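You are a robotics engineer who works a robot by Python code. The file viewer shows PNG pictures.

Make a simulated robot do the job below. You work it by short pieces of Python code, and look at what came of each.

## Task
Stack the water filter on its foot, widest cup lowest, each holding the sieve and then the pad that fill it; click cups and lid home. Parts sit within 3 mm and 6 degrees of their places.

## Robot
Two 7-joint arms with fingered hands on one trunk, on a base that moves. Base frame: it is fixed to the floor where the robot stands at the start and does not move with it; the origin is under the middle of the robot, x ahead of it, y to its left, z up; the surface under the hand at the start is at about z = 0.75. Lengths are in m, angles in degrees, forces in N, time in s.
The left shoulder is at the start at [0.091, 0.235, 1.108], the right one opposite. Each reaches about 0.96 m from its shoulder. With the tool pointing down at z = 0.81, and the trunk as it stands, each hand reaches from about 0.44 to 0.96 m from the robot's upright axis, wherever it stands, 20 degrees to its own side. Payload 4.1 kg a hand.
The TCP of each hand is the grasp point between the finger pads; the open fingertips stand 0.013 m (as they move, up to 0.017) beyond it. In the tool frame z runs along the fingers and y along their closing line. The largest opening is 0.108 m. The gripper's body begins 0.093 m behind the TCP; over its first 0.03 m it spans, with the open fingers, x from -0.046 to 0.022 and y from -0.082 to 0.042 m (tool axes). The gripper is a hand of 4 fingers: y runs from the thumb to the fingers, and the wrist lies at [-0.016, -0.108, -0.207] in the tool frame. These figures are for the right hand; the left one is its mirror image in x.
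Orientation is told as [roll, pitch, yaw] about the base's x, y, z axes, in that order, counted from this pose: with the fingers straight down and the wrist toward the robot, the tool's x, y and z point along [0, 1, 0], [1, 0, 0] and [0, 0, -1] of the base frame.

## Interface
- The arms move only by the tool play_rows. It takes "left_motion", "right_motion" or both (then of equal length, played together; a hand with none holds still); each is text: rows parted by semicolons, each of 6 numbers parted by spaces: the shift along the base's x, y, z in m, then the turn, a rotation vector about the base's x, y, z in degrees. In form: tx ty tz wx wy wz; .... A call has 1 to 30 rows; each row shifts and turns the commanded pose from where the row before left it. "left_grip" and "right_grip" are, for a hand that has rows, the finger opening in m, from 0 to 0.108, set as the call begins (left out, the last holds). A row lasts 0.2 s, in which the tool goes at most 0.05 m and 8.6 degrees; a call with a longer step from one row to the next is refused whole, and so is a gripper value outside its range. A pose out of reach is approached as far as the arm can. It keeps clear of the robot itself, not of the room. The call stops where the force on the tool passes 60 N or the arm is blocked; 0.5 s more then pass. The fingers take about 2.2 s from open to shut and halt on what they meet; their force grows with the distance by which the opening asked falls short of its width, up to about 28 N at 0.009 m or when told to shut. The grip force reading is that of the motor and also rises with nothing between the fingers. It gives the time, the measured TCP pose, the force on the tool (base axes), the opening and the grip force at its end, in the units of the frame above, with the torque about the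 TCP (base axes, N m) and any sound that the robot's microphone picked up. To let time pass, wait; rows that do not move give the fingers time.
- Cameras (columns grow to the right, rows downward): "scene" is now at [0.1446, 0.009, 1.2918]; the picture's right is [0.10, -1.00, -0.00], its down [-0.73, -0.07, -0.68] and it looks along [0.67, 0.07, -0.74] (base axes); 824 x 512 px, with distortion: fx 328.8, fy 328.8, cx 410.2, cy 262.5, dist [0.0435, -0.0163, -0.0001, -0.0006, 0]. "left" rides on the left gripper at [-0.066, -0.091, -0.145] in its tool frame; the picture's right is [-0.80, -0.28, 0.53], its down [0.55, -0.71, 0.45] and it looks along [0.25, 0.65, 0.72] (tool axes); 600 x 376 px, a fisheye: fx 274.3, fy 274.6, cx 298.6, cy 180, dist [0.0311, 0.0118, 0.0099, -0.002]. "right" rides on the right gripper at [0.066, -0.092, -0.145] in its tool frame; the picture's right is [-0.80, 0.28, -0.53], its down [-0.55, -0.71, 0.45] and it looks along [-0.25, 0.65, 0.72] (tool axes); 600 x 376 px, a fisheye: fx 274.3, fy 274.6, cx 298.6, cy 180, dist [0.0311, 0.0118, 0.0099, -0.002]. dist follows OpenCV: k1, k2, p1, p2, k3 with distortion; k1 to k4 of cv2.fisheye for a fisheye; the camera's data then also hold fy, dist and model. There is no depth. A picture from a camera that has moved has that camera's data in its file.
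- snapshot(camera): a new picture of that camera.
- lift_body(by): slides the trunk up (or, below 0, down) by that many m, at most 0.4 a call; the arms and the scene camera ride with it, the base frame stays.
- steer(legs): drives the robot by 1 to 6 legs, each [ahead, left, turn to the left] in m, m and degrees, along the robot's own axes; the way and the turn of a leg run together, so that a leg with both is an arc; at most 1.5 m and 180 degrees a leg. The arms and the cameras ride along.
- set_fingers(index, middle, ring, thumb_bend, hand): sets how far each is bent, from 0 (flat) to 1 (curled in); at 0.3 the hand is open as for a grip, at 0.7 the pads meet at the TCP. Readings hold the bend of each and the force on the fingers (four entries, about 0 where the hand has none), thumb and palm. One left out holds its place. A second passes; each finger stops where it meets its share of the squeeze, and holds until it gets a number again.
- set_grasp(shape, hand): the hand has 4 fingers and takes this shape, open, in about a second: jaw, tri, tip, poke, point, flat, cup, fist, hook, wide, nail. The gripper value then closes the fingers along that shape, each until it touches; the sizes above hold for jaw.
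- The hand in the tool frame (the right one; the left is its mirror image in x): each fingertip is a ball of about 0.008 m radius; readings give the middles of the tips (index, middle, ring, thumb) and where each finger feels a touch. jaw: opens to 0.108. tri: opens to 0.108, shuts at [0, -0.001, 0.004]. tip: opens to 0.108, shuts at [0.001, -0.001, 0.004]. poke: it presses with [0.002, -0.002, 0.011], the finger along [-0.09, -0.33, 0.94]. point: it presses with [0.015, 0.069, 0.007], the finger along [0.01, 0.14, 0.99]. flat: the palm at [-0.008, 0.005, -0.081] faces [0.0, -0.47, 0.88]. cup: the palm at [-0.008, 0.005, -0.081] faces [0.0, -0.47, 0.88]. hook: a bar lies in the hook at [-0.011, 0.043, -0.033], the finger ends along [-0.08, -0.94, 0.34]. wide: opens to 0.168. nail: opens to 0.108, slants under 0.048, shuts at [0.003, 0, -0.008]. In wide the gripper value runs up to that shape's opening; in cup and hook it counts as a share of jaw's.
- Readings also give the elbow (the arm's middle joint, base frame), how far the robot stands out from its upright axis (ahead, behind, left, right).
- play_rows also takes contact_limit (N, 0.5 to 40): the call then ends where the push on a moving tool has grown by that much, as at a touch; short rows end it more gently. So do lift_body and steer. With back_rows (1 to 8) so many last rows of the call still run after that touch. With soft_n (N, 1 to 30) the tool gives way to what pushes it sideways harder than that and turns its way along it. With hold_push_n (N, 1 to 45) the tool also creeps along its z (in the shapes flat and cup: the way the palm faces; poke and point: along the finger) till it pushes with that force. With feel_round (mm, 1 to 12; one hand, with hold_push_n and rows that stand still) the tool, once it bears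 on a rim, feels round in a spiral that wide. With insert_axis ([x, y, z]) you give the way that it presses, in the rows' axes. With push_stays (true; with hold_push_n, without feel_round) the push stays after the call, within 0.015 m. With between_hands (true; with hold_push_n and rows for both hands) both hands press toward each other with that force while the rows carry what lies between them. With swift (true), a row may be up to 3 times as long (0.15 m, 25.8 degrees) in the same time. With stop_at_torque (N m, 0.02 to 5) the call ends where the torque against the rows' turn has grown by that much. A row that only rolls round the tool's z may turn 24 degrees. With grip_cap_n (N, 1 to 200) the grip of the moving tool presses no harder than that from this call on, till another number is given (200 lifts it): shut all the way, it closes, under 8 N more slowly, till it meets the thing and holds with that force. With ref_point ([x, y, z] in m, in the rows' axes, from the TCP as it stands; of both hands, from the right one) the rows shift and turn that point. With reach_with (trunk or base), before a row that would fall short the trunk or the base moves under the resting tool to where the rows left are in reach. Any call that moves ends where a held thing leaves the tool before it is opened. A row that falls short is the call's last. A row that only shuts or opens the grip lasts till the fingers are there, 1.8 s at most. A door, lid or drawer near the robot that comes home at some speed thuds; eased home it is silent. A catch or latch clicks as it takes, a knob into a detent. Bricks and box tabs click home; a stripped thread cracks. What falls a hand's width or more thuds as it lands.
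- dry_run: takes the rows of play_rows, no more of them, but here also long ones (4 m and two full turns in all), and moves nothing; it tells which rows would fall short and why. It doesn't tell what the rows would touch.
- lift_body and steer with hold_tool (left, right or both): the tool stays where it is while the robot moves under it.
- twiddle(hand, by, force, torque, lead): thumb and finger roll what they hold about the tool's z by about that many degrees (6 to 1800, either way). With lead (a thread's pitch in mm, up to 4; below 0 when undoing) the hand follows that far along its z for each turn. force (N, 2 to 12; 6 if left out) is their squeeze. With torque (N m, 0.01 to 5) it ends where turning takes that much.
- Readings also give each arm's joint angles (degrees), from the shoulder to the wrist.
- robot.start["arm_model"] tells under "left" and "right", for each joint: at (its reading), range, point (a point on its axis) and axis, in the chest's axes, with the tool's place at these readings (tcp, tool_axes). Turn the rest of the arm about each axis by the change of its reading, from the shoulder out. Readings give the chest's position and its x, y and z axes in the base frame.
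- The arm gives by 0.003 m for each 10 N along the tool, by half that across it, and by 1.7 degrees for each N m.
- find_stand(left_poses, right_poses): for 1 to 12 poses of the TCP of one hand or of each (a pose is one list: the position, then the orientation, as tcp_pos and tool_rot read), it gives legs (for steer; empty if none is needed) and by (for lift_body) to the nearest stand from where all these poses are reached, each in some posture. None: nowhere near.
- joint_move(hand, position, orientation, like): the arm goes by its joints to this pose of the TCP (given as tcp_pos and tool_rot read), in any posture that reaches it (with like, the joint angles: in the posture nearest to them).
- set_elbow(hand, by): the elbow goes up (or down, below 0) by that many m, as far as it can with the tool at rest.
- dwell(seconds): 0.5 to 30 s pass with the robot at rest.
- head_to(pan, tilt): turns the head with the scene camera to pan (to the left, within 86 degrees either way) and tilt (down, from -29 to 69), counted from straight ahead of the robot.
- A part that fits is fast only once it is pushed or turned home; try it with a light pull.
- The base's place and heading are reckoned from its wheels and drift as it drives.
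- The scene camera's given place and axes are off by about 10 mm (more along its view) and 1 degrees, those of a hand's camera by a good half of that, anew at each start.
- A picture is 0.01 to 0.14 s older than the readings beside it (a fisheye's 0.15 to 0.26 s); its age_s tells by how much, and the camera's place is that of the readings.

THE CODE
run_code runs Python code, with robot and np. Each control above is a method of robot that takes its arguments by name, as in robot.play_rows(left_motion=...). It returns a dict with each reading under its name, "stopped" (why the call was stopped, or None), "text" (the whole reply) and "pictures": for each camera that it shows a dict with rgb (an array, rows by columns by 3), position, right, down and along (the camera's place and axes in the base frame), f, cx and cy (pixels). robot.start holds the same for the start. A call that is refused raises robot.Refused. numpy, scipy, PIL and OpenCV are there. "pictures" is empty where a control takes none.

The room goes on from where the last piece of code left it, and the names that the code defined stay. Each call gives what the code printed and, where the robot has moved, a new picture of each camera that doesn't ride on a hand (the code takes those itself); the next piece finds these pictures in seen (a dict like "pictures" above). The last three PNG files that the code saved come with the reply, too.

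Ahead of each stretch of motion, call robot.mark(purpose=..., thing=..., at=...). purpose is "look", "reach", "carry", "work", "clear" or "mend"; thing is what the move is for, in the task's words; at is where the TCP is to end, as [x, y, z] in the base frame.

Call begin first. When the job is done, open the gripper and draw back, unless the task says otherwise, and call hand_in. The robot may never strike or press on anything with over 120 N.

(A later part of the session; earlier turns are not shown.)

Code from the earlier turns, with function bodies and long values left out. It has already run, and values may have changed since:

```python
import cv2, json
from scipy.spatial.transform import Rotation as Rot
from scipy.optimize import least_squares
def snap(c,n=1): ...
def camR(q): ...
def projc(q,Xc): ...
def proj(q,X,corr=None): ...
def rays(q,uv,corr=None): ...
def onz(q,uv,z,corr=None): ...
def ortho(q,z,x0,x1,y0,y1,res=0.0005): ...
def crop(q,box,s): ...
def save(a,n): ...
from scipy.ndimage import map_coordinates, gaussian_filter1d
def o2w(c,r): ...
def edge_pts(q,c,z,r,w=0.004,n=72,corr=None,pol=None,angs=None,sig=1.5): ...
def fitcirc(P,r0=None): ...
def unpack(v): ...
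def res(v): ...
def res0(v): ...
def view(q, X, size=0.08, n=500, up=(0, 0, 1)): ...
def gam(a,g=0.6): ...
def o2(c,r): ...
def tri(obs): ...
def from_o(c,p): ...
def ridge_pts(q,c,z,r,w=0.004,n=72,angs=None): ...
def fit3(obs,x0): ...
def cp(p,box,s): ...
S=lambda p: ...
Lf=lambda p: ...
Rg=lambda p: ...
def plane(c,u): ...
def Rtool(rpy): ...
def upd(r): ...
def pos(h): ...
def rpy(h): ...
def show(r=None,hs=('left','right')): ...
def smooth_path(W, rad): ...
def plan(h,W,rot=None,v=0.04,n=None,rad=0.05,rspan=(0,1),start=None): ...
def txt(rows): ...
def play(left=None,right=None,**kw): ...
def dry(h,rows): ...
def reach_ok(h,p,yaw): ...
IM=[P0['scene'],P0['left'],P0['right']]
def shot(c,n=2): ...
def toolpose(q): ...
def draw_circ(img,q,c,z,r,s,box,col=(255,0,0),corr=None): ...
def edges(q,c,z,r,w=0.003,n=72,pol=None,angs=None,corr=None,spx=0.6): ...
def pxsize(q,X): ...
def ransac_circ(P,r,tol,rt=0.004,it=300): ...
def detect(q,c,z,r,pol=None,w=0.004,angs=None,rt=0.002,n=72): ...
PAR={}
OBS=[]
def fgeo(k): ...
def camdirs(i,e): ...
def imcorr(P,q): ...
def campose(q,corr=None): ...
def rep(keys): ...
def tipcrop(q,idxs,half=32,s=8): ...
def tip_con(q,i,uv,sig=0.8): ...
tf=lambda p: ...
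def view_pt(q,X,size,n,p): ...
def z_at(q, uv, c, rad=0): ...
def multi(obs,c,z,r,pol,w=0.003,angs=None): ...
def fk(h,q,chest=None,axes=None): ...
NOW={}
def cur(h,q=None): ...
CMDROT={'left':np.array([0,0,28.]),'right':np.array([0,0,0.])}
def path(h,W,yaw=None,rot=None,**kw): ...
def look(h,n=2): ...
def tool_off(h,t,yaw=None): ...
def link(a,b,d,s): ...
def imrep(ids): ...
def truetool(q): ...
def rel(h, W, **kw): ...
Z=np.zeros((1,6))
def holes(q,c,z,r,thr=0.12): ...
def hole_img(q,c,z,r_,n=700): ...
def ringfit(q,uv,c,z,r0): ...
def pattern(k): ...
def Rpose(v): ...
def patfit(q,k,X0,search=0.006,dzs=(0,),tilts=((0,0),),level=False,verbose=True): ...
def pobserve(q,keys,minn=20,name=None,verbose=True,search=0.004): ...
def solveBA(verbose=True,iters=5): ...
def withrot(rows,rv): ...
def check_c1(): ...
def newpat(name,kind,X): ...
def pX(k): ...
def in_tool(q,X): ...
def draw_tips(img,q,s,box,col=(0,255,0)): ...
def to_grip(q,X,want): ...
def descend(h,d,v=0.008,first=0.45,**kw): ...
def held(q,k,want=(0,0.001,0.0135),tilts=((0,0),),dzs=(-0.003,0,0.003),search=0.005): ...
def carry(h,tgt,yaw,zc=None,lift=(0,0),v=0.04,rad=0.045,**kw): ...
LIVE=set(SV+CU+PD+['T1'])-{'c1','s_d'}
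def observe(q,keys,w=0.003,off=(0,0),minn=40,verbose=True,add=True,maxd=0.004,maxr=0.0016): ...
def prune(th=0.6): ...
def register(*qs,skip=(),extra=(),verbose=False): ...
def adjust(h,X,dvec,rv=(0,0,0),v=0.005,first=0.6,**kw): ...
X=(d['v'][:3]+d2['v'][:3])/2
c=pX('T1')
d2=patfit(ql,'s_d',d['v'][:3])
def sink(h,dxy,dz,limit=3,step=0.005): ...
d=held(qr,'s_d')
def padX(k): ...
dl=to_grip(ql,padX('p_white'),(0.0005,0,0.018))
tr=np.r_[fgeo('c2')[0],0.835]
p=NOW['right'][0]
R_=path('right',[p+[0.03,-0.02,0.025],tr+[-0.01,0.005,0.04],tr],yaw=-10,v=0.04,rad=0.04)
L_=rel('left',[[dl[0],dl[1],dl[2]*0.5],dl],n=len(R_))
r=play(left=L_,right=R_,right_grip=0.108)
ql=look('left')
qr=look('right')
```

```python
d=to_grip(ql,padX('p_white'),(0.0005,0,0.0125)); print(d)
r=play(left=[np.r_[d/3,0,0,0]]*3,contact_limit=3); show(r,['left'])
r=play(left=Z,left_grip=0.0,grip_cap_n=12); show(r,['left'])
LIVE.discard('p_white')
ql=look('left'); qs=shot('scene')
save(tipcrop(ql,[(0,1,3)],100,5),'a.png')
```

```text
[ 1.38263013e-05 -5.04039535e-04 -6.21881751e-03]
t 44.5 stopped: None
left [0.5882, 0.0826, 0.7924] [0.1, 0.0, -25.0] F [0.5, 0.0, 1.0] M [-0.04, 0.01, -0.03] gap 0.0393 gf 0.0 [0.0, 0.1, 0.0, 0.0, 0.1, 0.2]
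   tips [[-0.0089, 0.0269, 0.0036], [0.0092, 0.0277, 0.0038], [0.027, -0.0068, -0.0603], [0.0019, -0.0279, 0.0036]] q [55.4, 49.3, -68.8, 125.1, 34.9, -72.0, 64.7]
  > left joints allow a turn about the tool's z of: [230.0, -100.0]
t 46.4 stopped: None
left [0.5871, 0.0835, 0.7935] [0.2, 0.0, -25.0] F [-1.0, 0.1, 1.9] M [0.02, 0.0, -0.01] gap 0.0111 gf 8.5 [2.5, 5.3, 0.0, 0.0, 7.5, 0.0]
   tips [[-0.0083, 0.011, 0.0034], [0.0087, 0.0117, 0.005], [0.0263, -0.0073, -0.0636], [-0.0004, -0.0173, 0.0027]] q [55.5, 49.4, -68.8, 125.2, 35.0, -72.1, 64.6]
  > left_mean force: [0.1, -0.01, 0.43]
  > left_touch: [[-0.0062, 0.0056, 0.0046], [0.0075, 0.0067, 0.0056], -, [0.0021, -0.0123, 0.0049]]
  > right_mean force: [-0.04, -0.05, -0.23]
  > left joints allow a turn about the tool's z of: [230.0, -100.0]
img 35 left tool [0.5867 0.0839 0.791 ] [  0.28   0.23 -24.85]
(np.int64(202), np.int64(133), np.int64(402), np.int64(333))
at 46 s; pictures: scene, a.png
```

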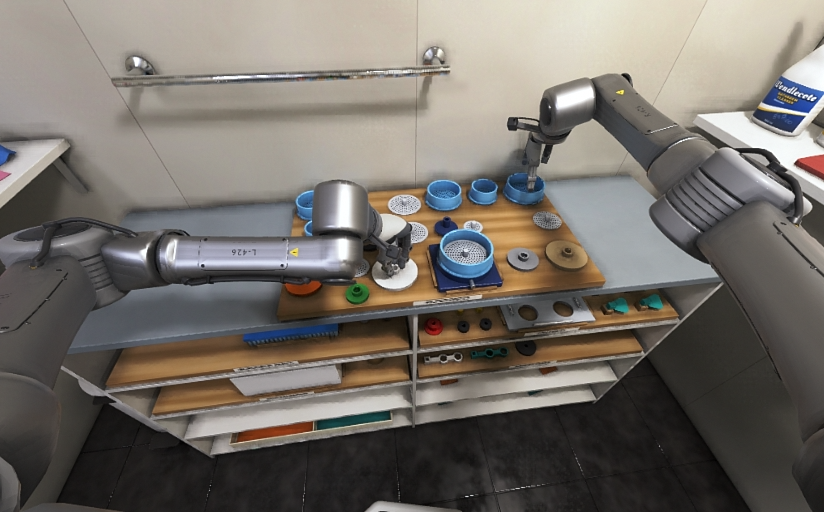

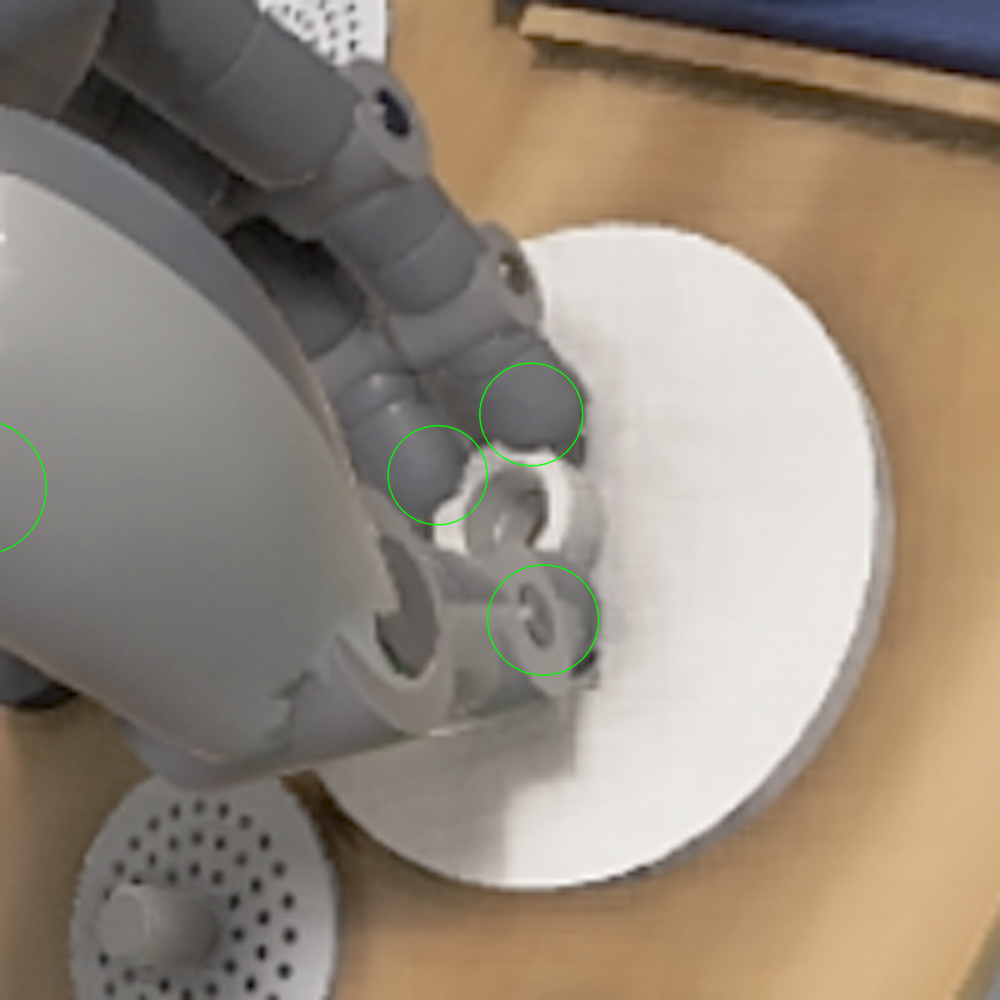

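```python
register(ql,qs,skip=['T1'])
for i in (33,35): d=patfit(IM[i],'s_d',np.array([0.618,-0.0585,0.807]),level=True,search=0.003)
c=pX('T1')
robot.mark(purpose="carry",thing="white pad",at=[c[0],c[1],0.828])
r=carry('left',np.r_[c[:2],0.864],-25,zc=0.885,rad=0.035); show(r,['left'])
ql=look('left'); qs=shot('scene'); register(ql,qs,skip=['T1'])
save(crop(ql,(150,60,600,376),3),'a.png'); save(view(qs,(*c[:2],0.84),0.1,800),'b.png')
```

```text
35 left refs ['c6', 'c5', 's_f', 's_c', 'p_black'] ['s_f']
36 scene refs ['p_tan', 'c6', 'c5', 'p_grey', 's_e', 'p_green', 's_a', 'c2', 's_f', 's_b', 'c3', 's_c'] []
BA worst [(3, 'p_black_h', 0.55), (28, 'p_grey', 0.5), (10, 'foot', 0.47), (27, 'p_black_h', 0.44)] median 0.15
pat 33 s_d n 126 / 210 rms 0.09 [ 0.6175 -0.0589  0.8072] tilt [0.   0.01] ph 38.7 sdz 0.08
pat 35 s_d n 120 / 210 rms 0.11 [ 0.6173 -0.0588  0.8071] tilt [0.01 0.  ] ph 38.6 sdz 0.08
t 47.5 stopped: stopped in row 4 (left hand): the held thing left the tool; the commanded pose is now the measured one
left [0.5878, 0.0838, 0.8167] [0.1, 0.0, -25.0] F [0.2, -0.2, -0.1] M [0.02, 0.03, 0.0] gap 0.0 gf 0.0 [0.0, 0.0, 0.0, 0.1, 0.1, 0.0]
   tips [[-0.01, 0.0056, 0.0042], [0.0095, 0.0041, 0.004], [0.0266, -0.0087, -0.0594], [-0.0005, -0.0099, 0.0037]] q [58.1, 50.7, -67.5, 127.0, 38.4, -73.6, 65.0]
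  > left joints allow a turn about the tool's z of: [230.0, -100.0]
  > stopped in row 4 (left hand): the held thing left the tool; the commanded pose is now the measured one
img 37 left tool [0.5864 0.084  0.8165] [  0.18   0.18 -24.92]
37 left refs ['c6', 's_f', 's_c', 'p_black', 'p_grey_h'] ['s_f']
38 scene refs ['p_tan', 'c5', 'p_grey', 's_e', 'p_green', 's_a', 'c2', 's_f', 's_b', 'c4', 'c3', 's_c'] []
BA worst [(3, 'p_black_h', 0.54), (37, 's_c', 0.54), (37, 'p_black', 0.52), (28, 'p_grey', 0.5)] median 0.15
at 47 s; pictures: scene, a.png, b.png
```

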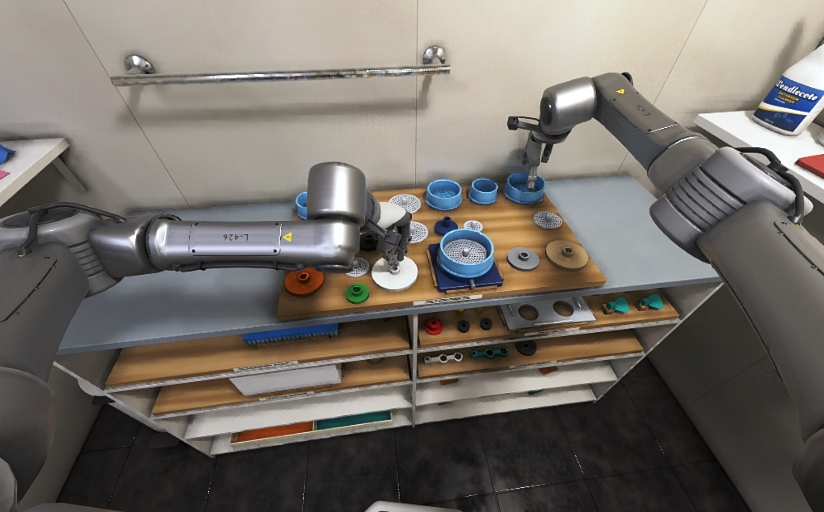

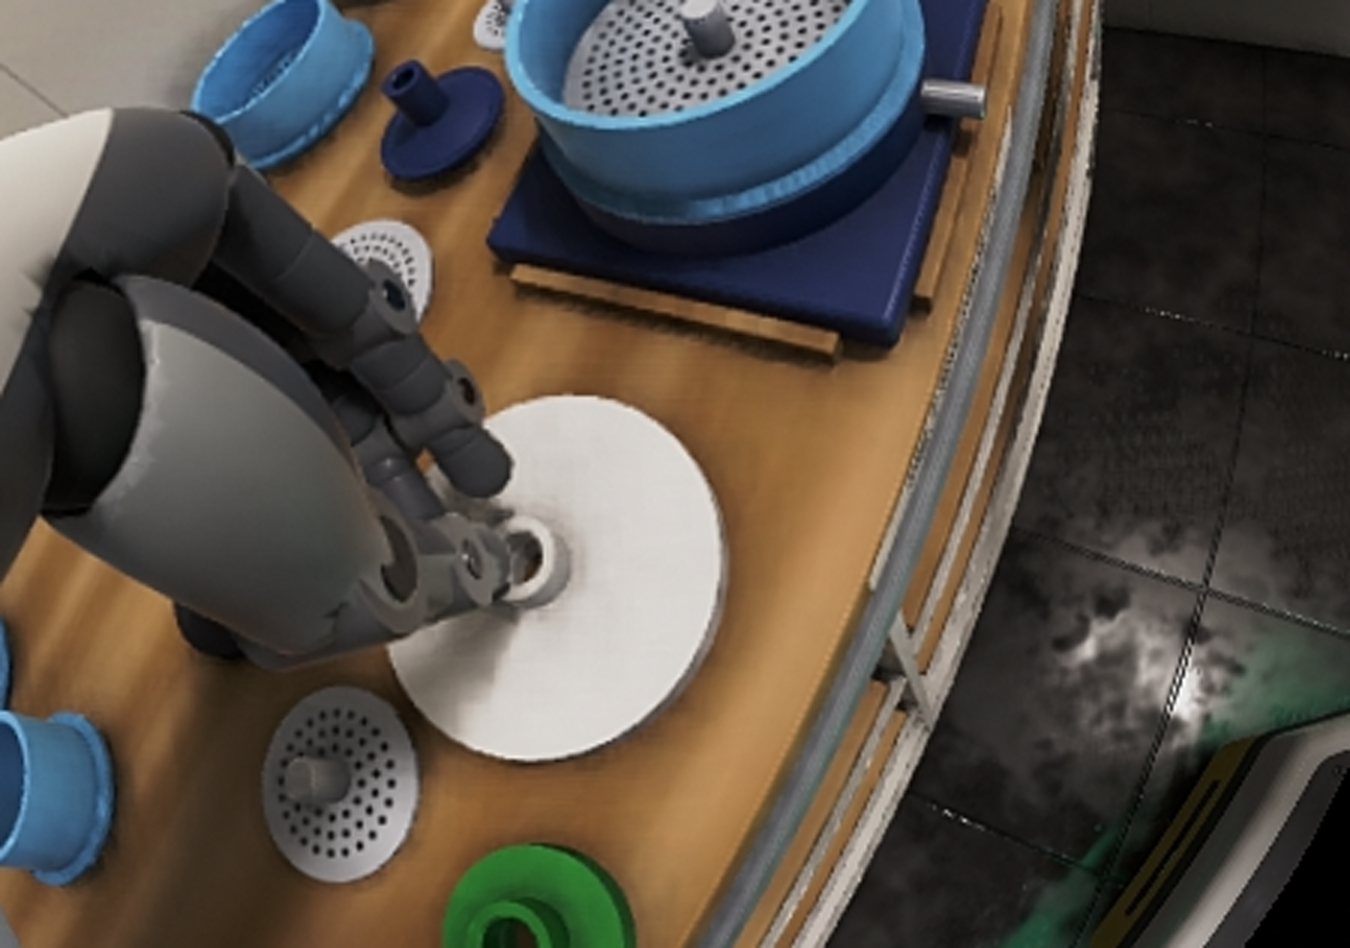

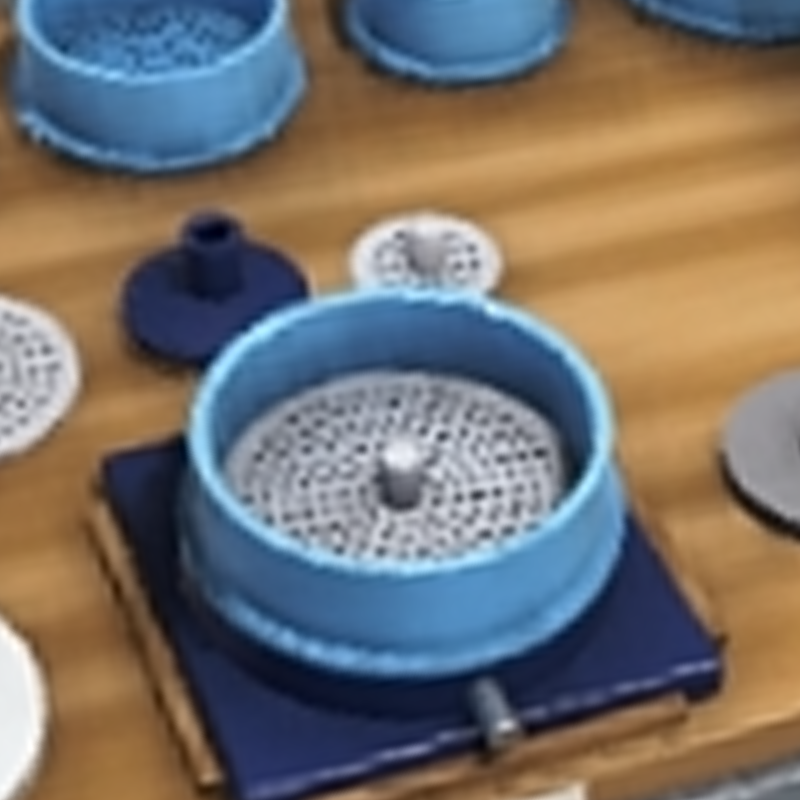

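```python
OBS[:]=[o for o in OBS if not(o[0]==37 and o[1] in('s_c','p_black','p_grey_h'))]; solveBA(verbose=False)
def plane_basis(v): return Rpose(np.r_[v[:5],0])
def edges3(q,v,dz,r,w,pol,angs):
    Rt=plane_basis(v); a=np.radians(np.array(angs,float)); m_=int(max(21,2*w/0.00012))|1; rs=np.linspace(r-w,r+w,m_); H,W=q['img'].shape[:2]
    X=np.stack([np.outer(np.cos(a),rs),np.outer(np.sin(a),rs),np.full((len(a),m_),dz)],-1)@Rt.T+v[:3]
    uv=proj(q,X.reshape(-1,3)).reshape(len(a),m_,2); V=cv2.remap(q['img'],uv[...,0].astype(np.float32),uv[...,1].astype(np.float32),cv2.INTER_CUBIC); out=[]
    for j in range(len(a)):
        u=uv[j]
        if u.min()<2 or u[:,0].max()>W-3 or u[:,1].max()>H-3: continue
        step=np.linalg.norm(u[-1]-u[0])/(m_-1); g=gaussian_filter1d(V[j],max(1,0.6/step),axis=0,order=1,mode='nearest')/step
        m=np.linalg.norm(g,axis=1) if pol is None else np.maximum(g@(np.array(pol,float)/np.linalg.norm(pol)),0); i=np.argmax(m)
        if i<2 or i>m_-3 or m[i]<2: continue
        lo=m>0.7*m[i]; j0=j1=i
        while j0>0 and lo[j0-1]: j0-=1
        while j1<m_-1 and lo[j1+1]: j1+=1
        ww=m[j0:j1+1]-0.7*m[i]; ii=(np.arange(j0,j1+1)*ww).sum()/(ww.sum()+1e-9)
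        out.append([np.interp(ii,np.arange(m_),u[:,0]),np.interp(ii,np.arange(m_),u[:,1])])
    return np.array(out).reshape(-1,2)
def circ_res(q,e,v,dz,r):
    Rt=plane_basis(v); nn=Rt[:,2]; C=v[:3]+nn*dz; t,D=rays(q,e); s=((C-t)@nn)/(D@nn); P=t+D*s[:,None]-C; n=np.linalg.norm(P,axis=1)
    gain=np.sqrt(1+(((P/n[:,None])*D).sum(1)/(D@nn))**2); return (n-r)/(s/q['f']*gain)
def draw3(img,q,v,dz,r,s,box,col=(255,0,0)):
    a=np.linspace(0,2*np.pi,90); uv=proj(q,np.c_[r*np.cos(a),r*np.sin(a),np.full(90,dz)]@plane_basis(v).T+v[:3])
    uv=(uv-np.array(box[:2])+0.5)*s-0.5; cv2.polylines(img,[np.round(uv*8).astype(np.int32)],False,col,1,cv2.LINE_AA,3)
def discfit(specs,v0,zs_=0.003,ts=3.0,w0=0.004):
    # specs: (q,dz,r,pol,angs)
    v0=np.array(v0,float); v=v0.copy()
    for w,sc in ((w0,2.0),(0.002,0.8),(0.0013,0.4),(0.0012,0.3)):
        Es=[edges3(q,v,dz,r,min(max(w,1.6*pxsize(q,v[:3])),0.3*r+0.0005),pol,angs) for q,dz,r,pol,angs in specs]
        def f(x): return np.r_[np.concatenate([circ_res(q,e,x,dz,r)/sc for (q,dz,r,_,_),e in zip(specs,Es) if len(e)]),(x[2]-v0[2])/zs_,(x[3:5]-v0[3:5])/np.radians(ts)]
        s=least_squares(f,v,loss='cauchy',x_scale=[.001,.001,.001,.02,.02]); v=s.x
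    sd=np.sqrt(np.diag(np.linalg.inv(s.jac.T@s.jac+1e-9*np.eye(5))))
    print('disc',v[:3].round(4),'tilt',np.degrees(v[3:5]).round(2),'sd',(sd[:3]*1000).round(2),np.degrees(sd[3:]).round(2),'inl',[(int((np.abs(circ_res(q,e,v,dz,r))<0.5).sum()) if len(e) else 0,len(a)) for (q,dz,r,_,a),e in zip(specs,Es)])
    return v,Es
def overlay(specs,v,Es,q,half=110,s=4,g=0.8,extra=()):
    uv=proj(q,v[:3])[0].round().astype(int); H,W=q['img'].shape[:2]; x0=int(np.clip(uv[0]-half,0,W-2*half)); y0=int(np.clip(uv[1]-half,0,H-2*half)); box=(x0,y0,x0+2*half,y0+2*half)
    img=gam(crop(q,box,s),g).copy()
    for (qq,dz,r,_,_),e in zip(specs,Es):
        if qq is q:
            draw3(img,q,v,dz,r,s,box)
            for p in e: cv2.circle(img,tuple(((p-box[:2]+0.5)*s-0.5).round().astype(int).tolist()),2,(0,255,0),-1)
    for vv,dz,r in extra: draw3(img,q,vv,dz,r,s,box,(255,255,0))
    return img
ALL=np.arange(0,360,4.)
specs=[(ql,0,0.048,[-1,-1,-1],ALL),(qs,0,0.048,[-1,-1,-1],ALL)]
v,Es=discfit(specs,[0.583,0.084,0.7786,0,0],zs_=0.0005,ts=0.2)
save(overlay(specs,v,Es,ql),'a.png'); print(in_tool(ql,v[:3]))
```

```text
BA worst [(3, 'p_black_h', 0.55), (28, 'p_grey', 0.5), (10, 'foot', 0.47), (27, 'p_black_h', 0.45)] median 0.15
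disc [0.5838 0.0845 0.7789] tilt [ 0.16 -0.22] sd [0.1  0.06 0.17] [0.19 0.18] inl [(75, 90), (81, 90)]
[-0.00122815 -0.00178091  0.03730179]
at 47 s; pictures: a.png
```

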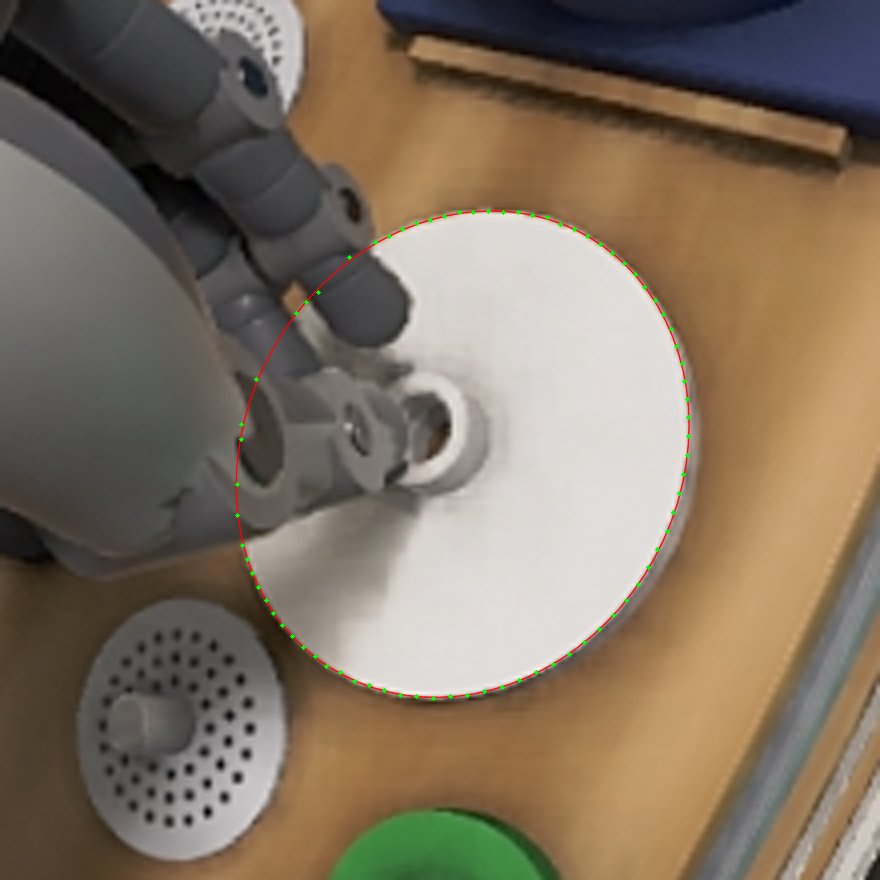

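```python
robot.mark(purpose="mend",thing="white pad",at=[0.584,0.0845,0.789])
CMDROT['left']=np.array([0,0,-25.])
d=to_grip(ql,v[:3],(0.001,-0.001,0.015)); print(d)
rows=np.array([np.r_[d[:2]/2,-0.001,0,0,0]]*2+[np.r_[0,0,-0.002,0,0,0]]+[np.r_[0,0,(d[2]+0.004)/4,0,0,0]]*4)
r=play(left=rows,left_grip=0.034); show(r,['left'])
r=play(left=np.zeros((5,6)),hold_push_n=4); show(r,['left'])
ql=look('left'); register(ql,skip=['T1']); print(in_tool(ql,v[:3]))
save(tipcrop(ql,[(0,1,3)],80,6),'a.png')
```

```text
[-0.00168601 -0.00158811 -0.02230649]
t 49.4 stopped: None
left [0.5871, 0.0823, 0.7953] [0.1, 0.0, -25.0] F [0.2, 0.5, 0.1] M [-0.01, 0.02, -0.01] gap 0.0327 gf 0.1 [0.0, 0.1, 0.0, 0.1, 0.1, 0.1]
   tips [[-0.0091, 0.024, 0.0036], [0.0085, 0.0253, 0.0037], [0.0266, -0.0087, -0.0594], [0.0022, -0.0253, 0.0027]] q [55.8, 49.5, -68.7, 125.5, 35.3, -72.4, 64.9]
  > left joints allow a turn about the tool's z of: [230.0, -100.0]
t 50.6 stopped: None
left [0.5866, 0.0812, 0.7911] [0.1, 0.1, -25.0] F [0.1, -0.1, 5.1] M [0.02, 0.09, -0.01] gap 0.0331 gf 0.0 [0.8, 0.1, 0.0, 0.0, 3.7, 0.0]
   tips [[-0.0091, 0.024, 0.0036], [0.0085, 0.0253, 0.0037], [0.0266, -0.0087, -0.0594], [0.0022, -0.0253, 0.0027]] q [55.5, 49.3, -68.9, 125.1, 34.9, -72.1, 64.8]
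  > left_mean force: [-0.23, 0.52, 1.76]
  > left_touch: [[-0.0133, 0.0252, 0.0125], -, -, [-0.0016, -0.0291, 0.0131]]
  > right_mean force: [-0.34, -0.26, 0.17]
  > left joints allow a turn about the tool's z of: [230.0, -100.0]
img 39 left tool [0.5855 0.0833 0.789 ] [  0.18   0.27 -24.88]
39 left refs ['s_f', 's_c', 'p_black'] ['s_f']
BA worst [(39, 'p_black', 0.98), (39, 's_c', 0.67), (3, 'p_black_h', 0.53), (28, 'p_grey', 0.5)] median 0.15
pruned [(39, 'p_black')]
BA worst [(39, 's_c', 0.59), (3, 'p_black_h', 0.56), (28, 'p_grey', 0.49), (10, 'foot', 0.45)] median 0.15
[ 0.00084314 -0.00196003  0.01082732]
(np.int64(218), np.int64(146), np.int64(378), np.int64(306))
at 51 s; pictures: scene, a.png
```

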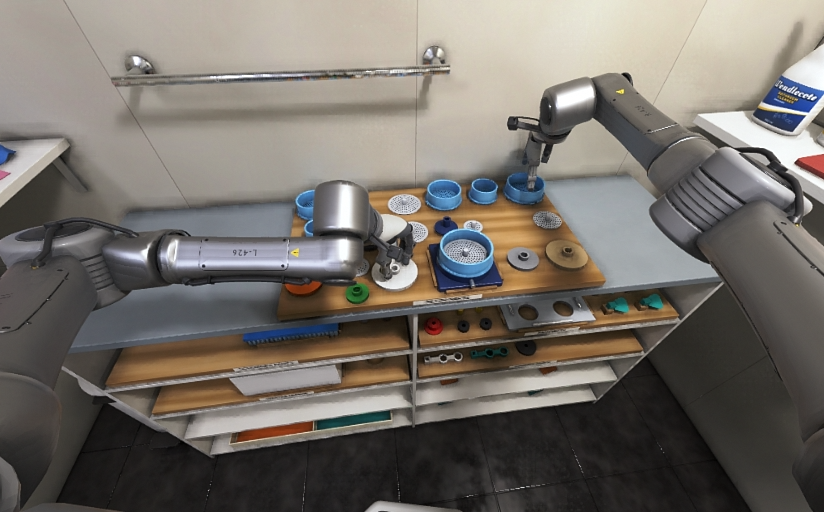

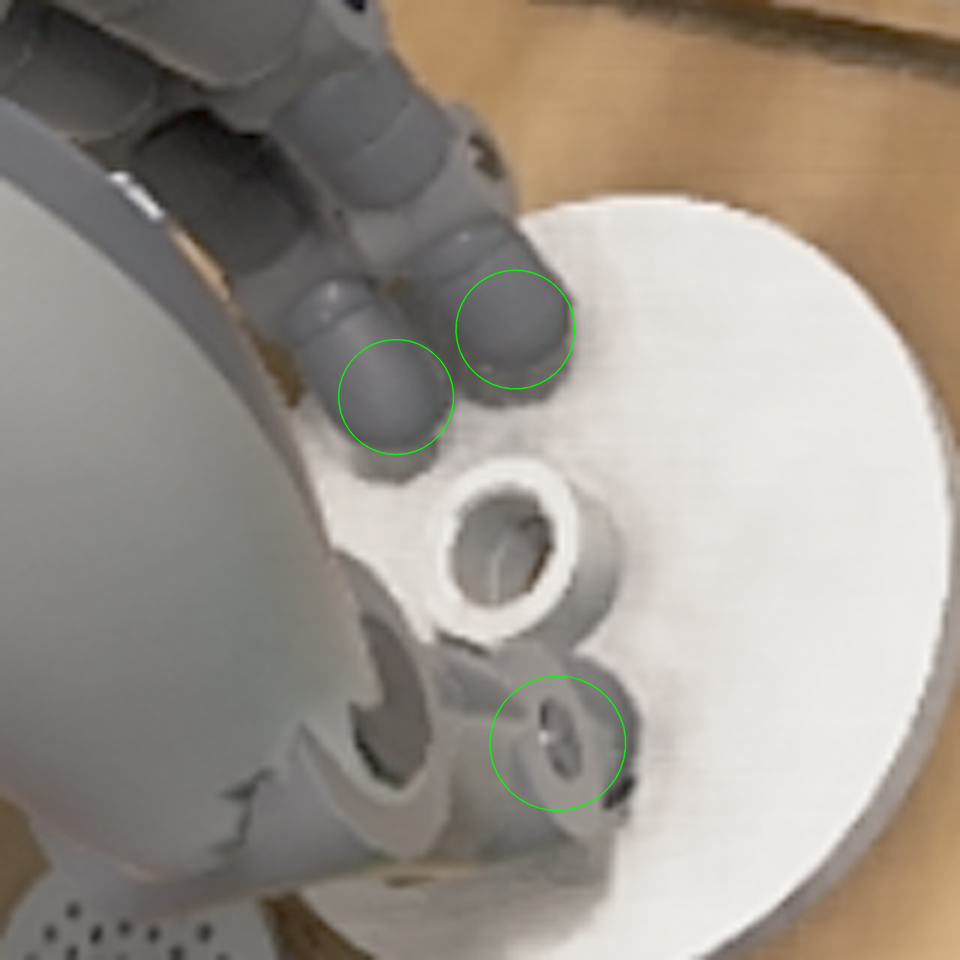

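```python
r=play(left=np.zeros((6,6)),left_grip=0.0,grip_cap_n=7,hold_push_n=3); show(r,['left'])
ql=look('left'); register(ql,skip=['T1','p_black','s_c'])
specs=[(ql,0,0.048,[-1,-1,-1],ALL)]; v2,Es=discfit(specs,v,zs_=0.001,ts=1); print(in_tool(ql,v2[:3]))
save(tipcrop(ql,[(0,1,3)],80,6),'a.png')
```

```text
t 52.3 stopped: None
left [0.5851, 0.0814, 0.7906] [0.1, 0.1, -25.0] F [-0.6, -0.1, 2.8] M [0.04, 0.05, 0.02] gap 0.0148 gf 4.9 [1.9, 3.1, 0.0, 0.0, 8.0, 0.0]
   tips [[-0.0105, 0.0128, 0.0043], [0.0094, 0.0137, 0.0038], [0.027, -0.008, -0.0644], [0.0002, -0.0166, 0.0024]] q [55.4, 49.3, -68.9, 125.3, 34.8, -72.2, 64.8]
  > left_mean force: [-0.3, 0.4, 2.99]
  > left_touch: [[-0.0066, 0.0075, 0.004], [0.0079, 0.0093, 0.0042], -, [0.0005, -0.0115, 0.0062]]
  > right_mean force: [-0.34, -0.07, 0.08]
  > left joints allow a turn about the tool's z of: [230.0, -100.0]
img 40 left tool [0.5851 0.0831 0.7902] [  0.31   0.22 -24.96]
40 left refs ['c6', 'c5', 's_f', 'c3'] ['s_f']
BA worst [(39, 's_c', 0.64), (3, 'p_black_h', 0.55), (28, 'p_grey', 0.5), (10, 'foot', 0.47)] median 0.15
disc [0.5863 0.0828 0.7787] tilt [-0.16  0.38] sd [0.12 0.05 0.18] [0.2  0.27] inl [(65, 90)]
[0.0002903  0.00144078 0.01078694]
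(np.int64(221), np.int64(150), np.int64(381), np.int64(310))
at 52 s; pictures: scene, a.png
```

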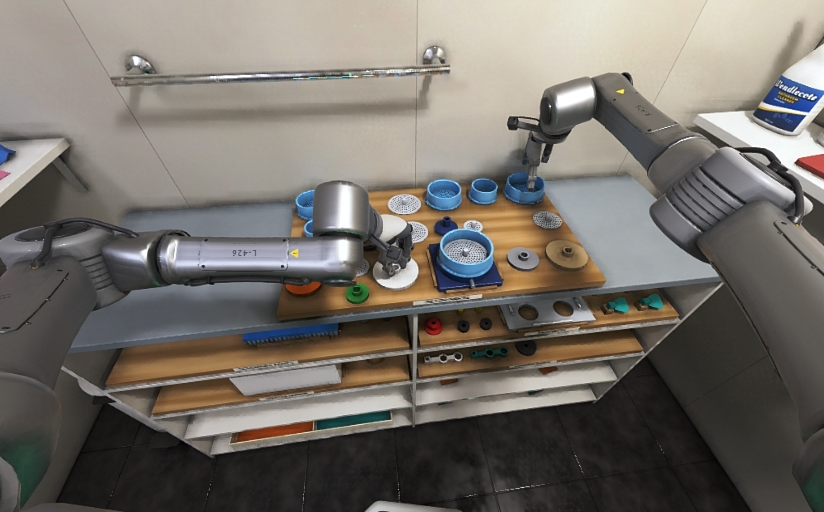

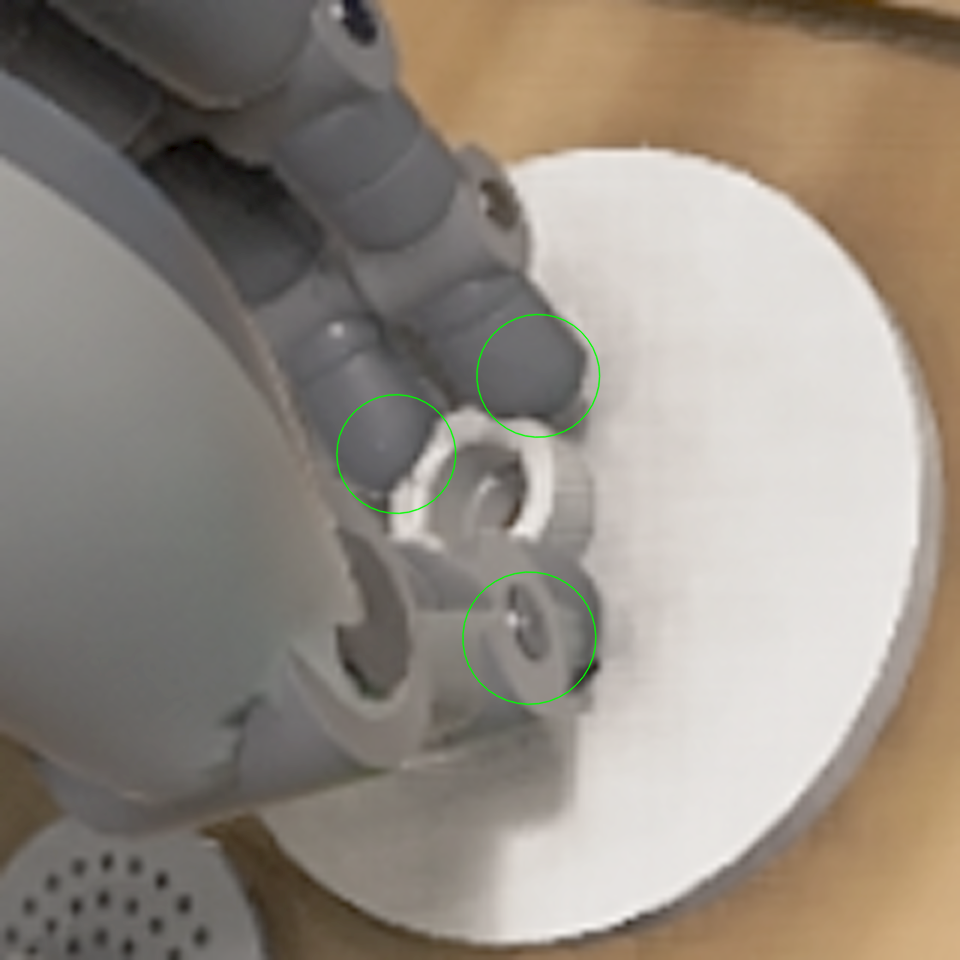

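```python
c=pX('T1')
robot.mark(purpose="carry",thing="white pad",at=[c[0],c[1],0.828])
r=play(left=[[0,0,0.003,0,0,0],[0,0,0.005,0,0,0],[0,0,0.008,0,0,0],[0,0,0.008,0,0,0]]); show(r,['left'])
ql=look('left'); register(ql,skip=['T1','p_black','s_c'])
R,p=truetool(ql)
specs=[(ql,0,0.048,[-1,-1,-1],ALL)]; v2,Es=discfit(specs,np.r_[p+R@[0.0003,0.001,0.011],0,0]); print(in_tool(ql,v2[:3]))
save(overlay(specs,v2,Es,ql),'a.png')
```

```text
t 53.8 stopped: stopped in row 4 (left hand): the held thing left the tool; the commanded pose is now the measured one
left [0.5859, 0.0826, 0.8078] [0.1, 0.0, -25.0] F [0.5, -0.6, 0.1] M [-0.02, -0.01, 0.01] gap 0.0 gf 0.0 [0.0, 0.0, 0.1, 0.0, 0.0, 0.1]
   tips [[-0.0105, 0.0064, 0.0053], [0.0101, 0.0064, 0.0037], [0.0268, -0.0078, -0.0598], [-0.0012, -0.0113, 0.0036]] q [56.7, 50.1, -67.7, 126.5, 37.0, -73.4, 64.7]
  > left joints allow a turn about the tool's z of: [230.0, -100.0]
  > stopped in row 4 (left hand): the held thing left the tool; the commanded pose is now the measured one
img 41 left tool [0.5846 0.0858 0.8062] [  0.26   0.26 -24.98]
41 left refs ['c6', 'c5', 's_f'] ['s_f']
BA worst [(39, 's_c', 0.64), (3, 'p_black_h', 0.55), (28, 'p_grey', 0.5), (10, 'foot', 0.47)] median 0.15
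disc [0.5831 0.0841 0.7943] tilt [-7.28 -8.06] sd [0.23 0.15 0.49] [0.39 0.45] inl [(44, 90)]
[-0.0013059  -0.00095419  0.01174761]
at 54 s; pictures: scene, a.png
```

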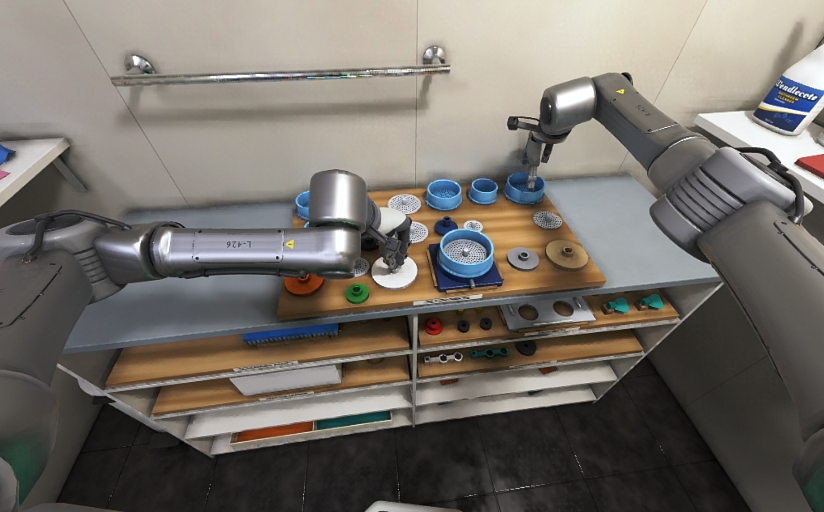

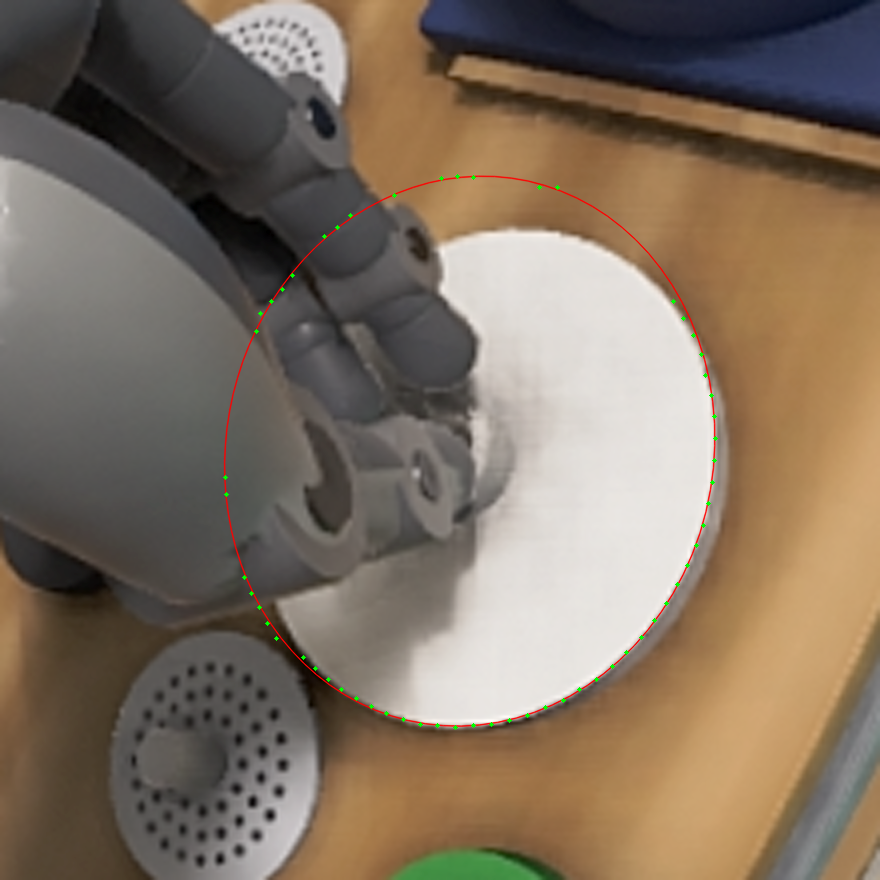

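```python
specs=[(ql,0,0.048,[-1,-1,-1],ALL)]; v,Es=discfit(specs,[0.584,0.084,0.7787,0,0],zs_=0.0005,ts=0.2)
robot.mark(purpose="mend",thing="white pad",at=[float(v[0]),float(v[1]),0.785])
r=upd(robot.set_grasp(shape='nail',hand='left')); show(r,['left'])
r=play(left=Z,left_grip=0.033); show(r,['left'])
ql=look('left'); register(ql,skip=['T1','p_black','s_c'])
specs=[(ql,0,0.048,[-1,-1,-1],ALL)]; v,Es=discfit(specs,v,zs_=0.0005,ts=0.2); print(in_tool(ql,v[:3]))
save(tipcrop(ql,[(0,3)],100,5),'a.png')
qs=shot('scene'); save(view(qs,(0.585,0.085,0.82),0.08,800),'b.png')
```

```text
disc [0.5869 0.086  0.7787] tilt [ 0.03 -0.04] sd [0.1  0.06 0.17] [0.15 0.14] inl [(74, 90)]
t 54.7 stopped: None
left [0.5858, 0.0825, 0.8079] [0.1, 0.0, -25.0] F [-0.7, 0.4, -0.3] M [0.0, 0.01, -0.02] gap 0.1018 gf 0.1 [0.1, 0.0, 0.1, 0.0, 0.0, 0.0]
   tips [[-0.0012, 0.0593, 0.0047], [0.0102, -0.0055, -0.0471], [0.0268, -0.0078, -0.0598], [0.0067, -0.0614, 0.0019]] q [56.7, 50.1, -67.7, 126.6, 36.9, -73.4, 64.7]
t 57.2 stopped: None
left [0.5858, 0.0825, 0.8079] [0.1, 0.0, -25.0] F [0.4, 0.3, 0.0] M [0.0, -0.01, 0.02] gap 0.0338 gf 0.1 [0.0, 0.0, 0.0, 0.1, 0.0, 0.0]
   tips [[-0.0015, 0.0235, -0.0079], [0.0088, -0.0031, -0.0512], [0.0277, -0.0079, -0.0586], [0.0011, -0.0262, -0.0089]] q [56.7, 50.1, -67.7, 126.5, 36.9, -73.4, 64.7]
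  > left_mean force: [-0.13, -0.12, -0.03]
  > right_mean force: [-0.02, -0.21, -0.42]
  > left joints allow a turn about the tool's z of: [230.0, -100.0]
img 42 left tool [0.5845 0.0857 0.8062] [  0.26   0.24 -24.97]
42 left refs ['c6', 'c5', 's_f', 's_b', 'c3'] ['s_f', 's_b']
BA worst [(39, 's_c', 0.65), (3, 'p_black_h', 0.55), (28, 'p_grey', 0.5), (10, 'foot', 0.47)] median 0.15
disc [0.5865 0.086  0.7797] tilt [0.04 0.31] sd [0.14 0.06 0.26] [0.15 0.2 ] inl [(68, 90)]
[0.00185649 0.00102663 0.02674595]
(np.int64(193), np.int64(133), np.int64(393), np.int64(333))
at 57 s; pictures: scene, a.png, b.png
```

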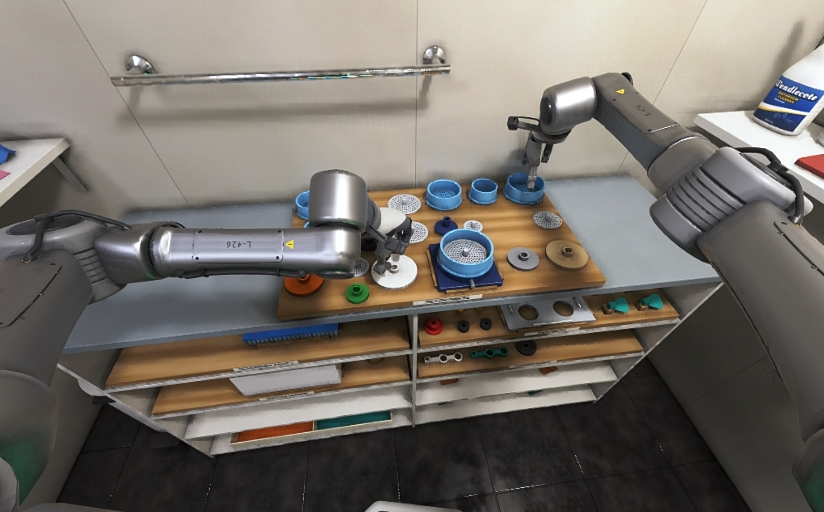

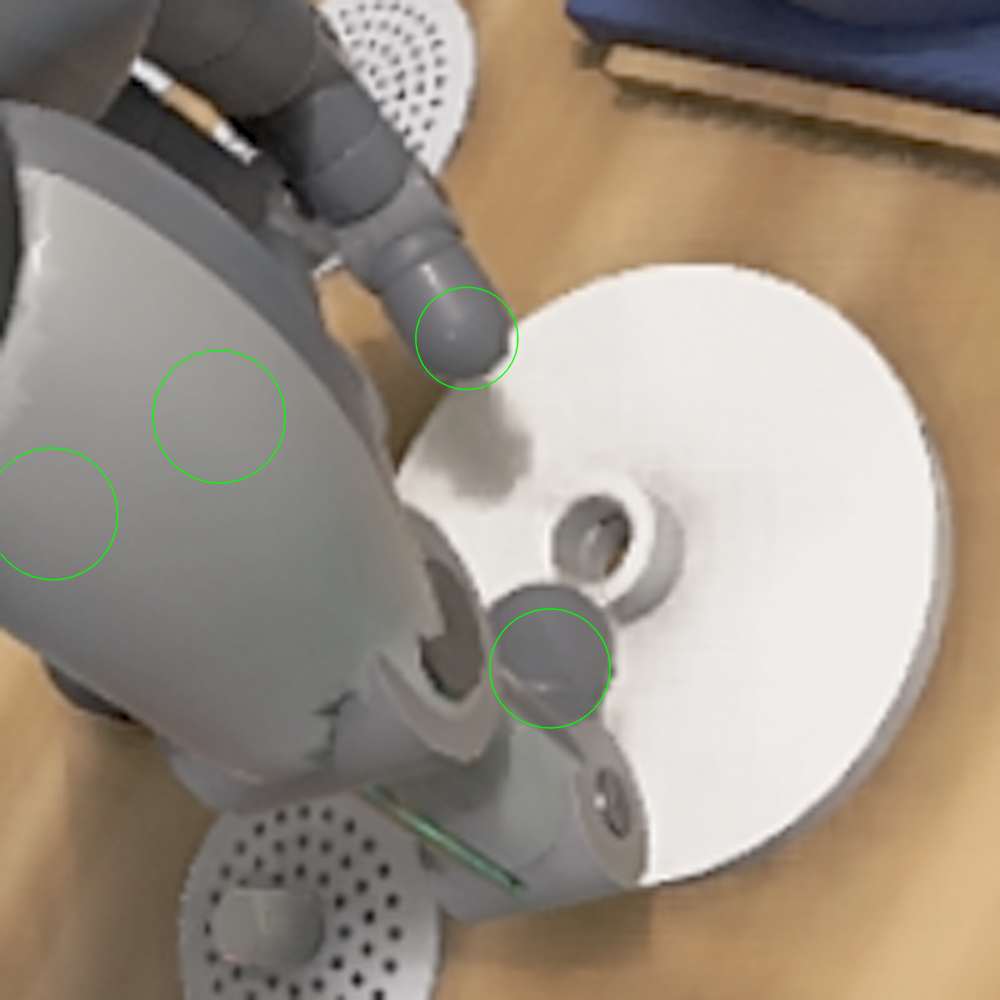

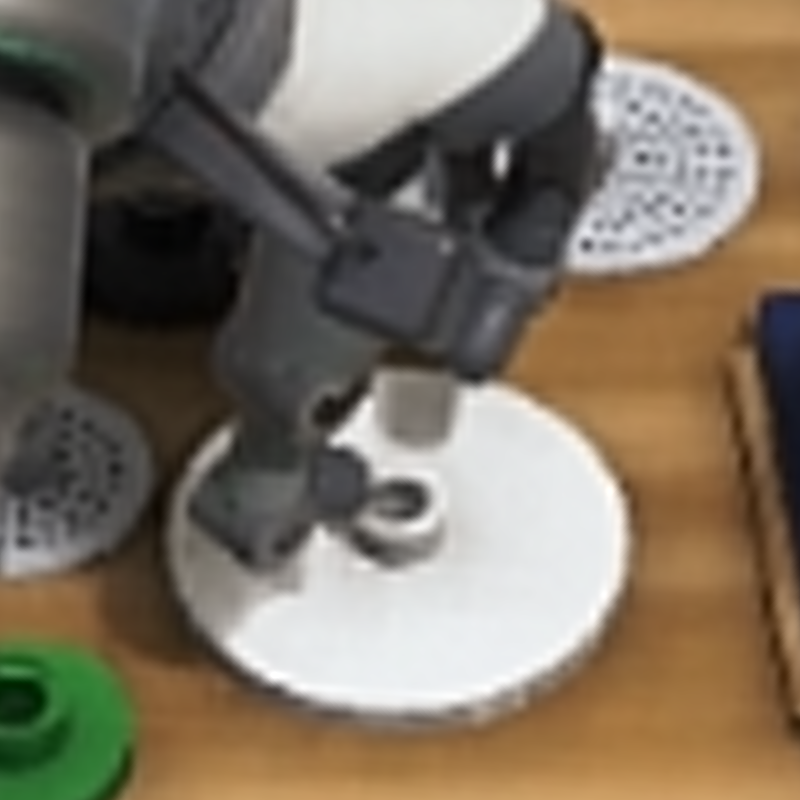

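```python
v[:3]=[0.5868,0.086,0.7787]
d=to_grip(ql,v[:3],(-0.001,0.0,0.004)); print(d)
r=descend('left',d,v=0.007,contact_limit=3); show(r,['left'])
r=play(left=np.zeros((4,6)),hold_push_n=3); show(r,['left'])
ql=look('left'); register(ql,skip=['T1','p_black','s_c'])
specs=[(ql,0,0.048,[-1,-1,-1],ALL)]; v,Es=discfit(specs,v,zs_=0.0005,ts=0.2); print(in_tool(ql,v[:3]))
save(tipcrop(ql,[(0,3)],100,5),'a.png')
```

```text
[ 0.00239567  0.00231054 -0.02377285]
t 58.8 stopped: None
left [0.5877, 0.0836, 0.7849] [0.1, 0.0, -25.0] F [-0.7, 0.0, -1.2] M [-0.01, -0.01, -0.01] gap 0.0337 gf 0.2 [0.1, 0.0, 0.0, 0.0, 0.0, 0.0]
   tips [[-0.0015, 0.0235, -0.0079], [0.0089, -0.004, -0.0507], [0.0276, -0.0085, -0.0593], [0.0011, -0.0246, -0.009]] q [54.5, 49.3, -68.7, 124.8, 34.2, -71.7, 64.2]
  > left joints allow a turn about the tool's z of: [230.0, -100.0]
t 60.0 stopped: None
left [0.5874, 0.0855, 0.7795] [0.1, 0.0, -25.0] F [-1.0, 0.8, -0.1] M [0.01, -0.01, 0.02] gap 0.0337 gf 0.0 [0.0, 0.1, 0.0, 0.0, 0.0, 0.0]
   tips [[-0.0015, 0.0235, -0.0079], [0.0089, -0.004, -0.0507], [0.0276, -0.0085, -0.0593], [0.0011, -0.0246, -0.009]] q [54.0, 49.1, -68.9, 124.5, 33.6, -71.4, 64.1]
  > left_mean force: [0.13, 0.15, 0.34]
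  > right_mean force: [-0.08, 0.06, 0.36]
  > left joints allow a turn about the tool's z of: [230.0, -100.0]
img 44 left tool [0.586  0.0858 0.7788] [  0.26   0.16 -24.9 ]
44 left refs ['c6', 'c5', 's_f', 's_b'] ['s_f', 's_b']
BA worst [(39, 's_c', 0.65), (3, 'p_black_h', 0.55), (28, 'p_grey', 0.5), (10, 'foot', 0.47)] median 0.15
pruned [(44, 'c5')]
BA worst [(39, 's_c', 0.6), (3, 'p_black_h', 0.56), (28, 'p_grey', 0.49), (10, 'foot', 0.45)] median 0.16
disc [0.5869 0.0859 0.7789] tilt [0.   0.07] sd [0.12 0.06 0.19] [0.16 0.18] inl [(57, 90)]
[1.99676306e-05 7.33928378e-04 6.86945765e-04]
(np.int64(194), np.int64(130), np.int64(394), np.int64(330))
at 60 s; pictures: scene, a.png
```

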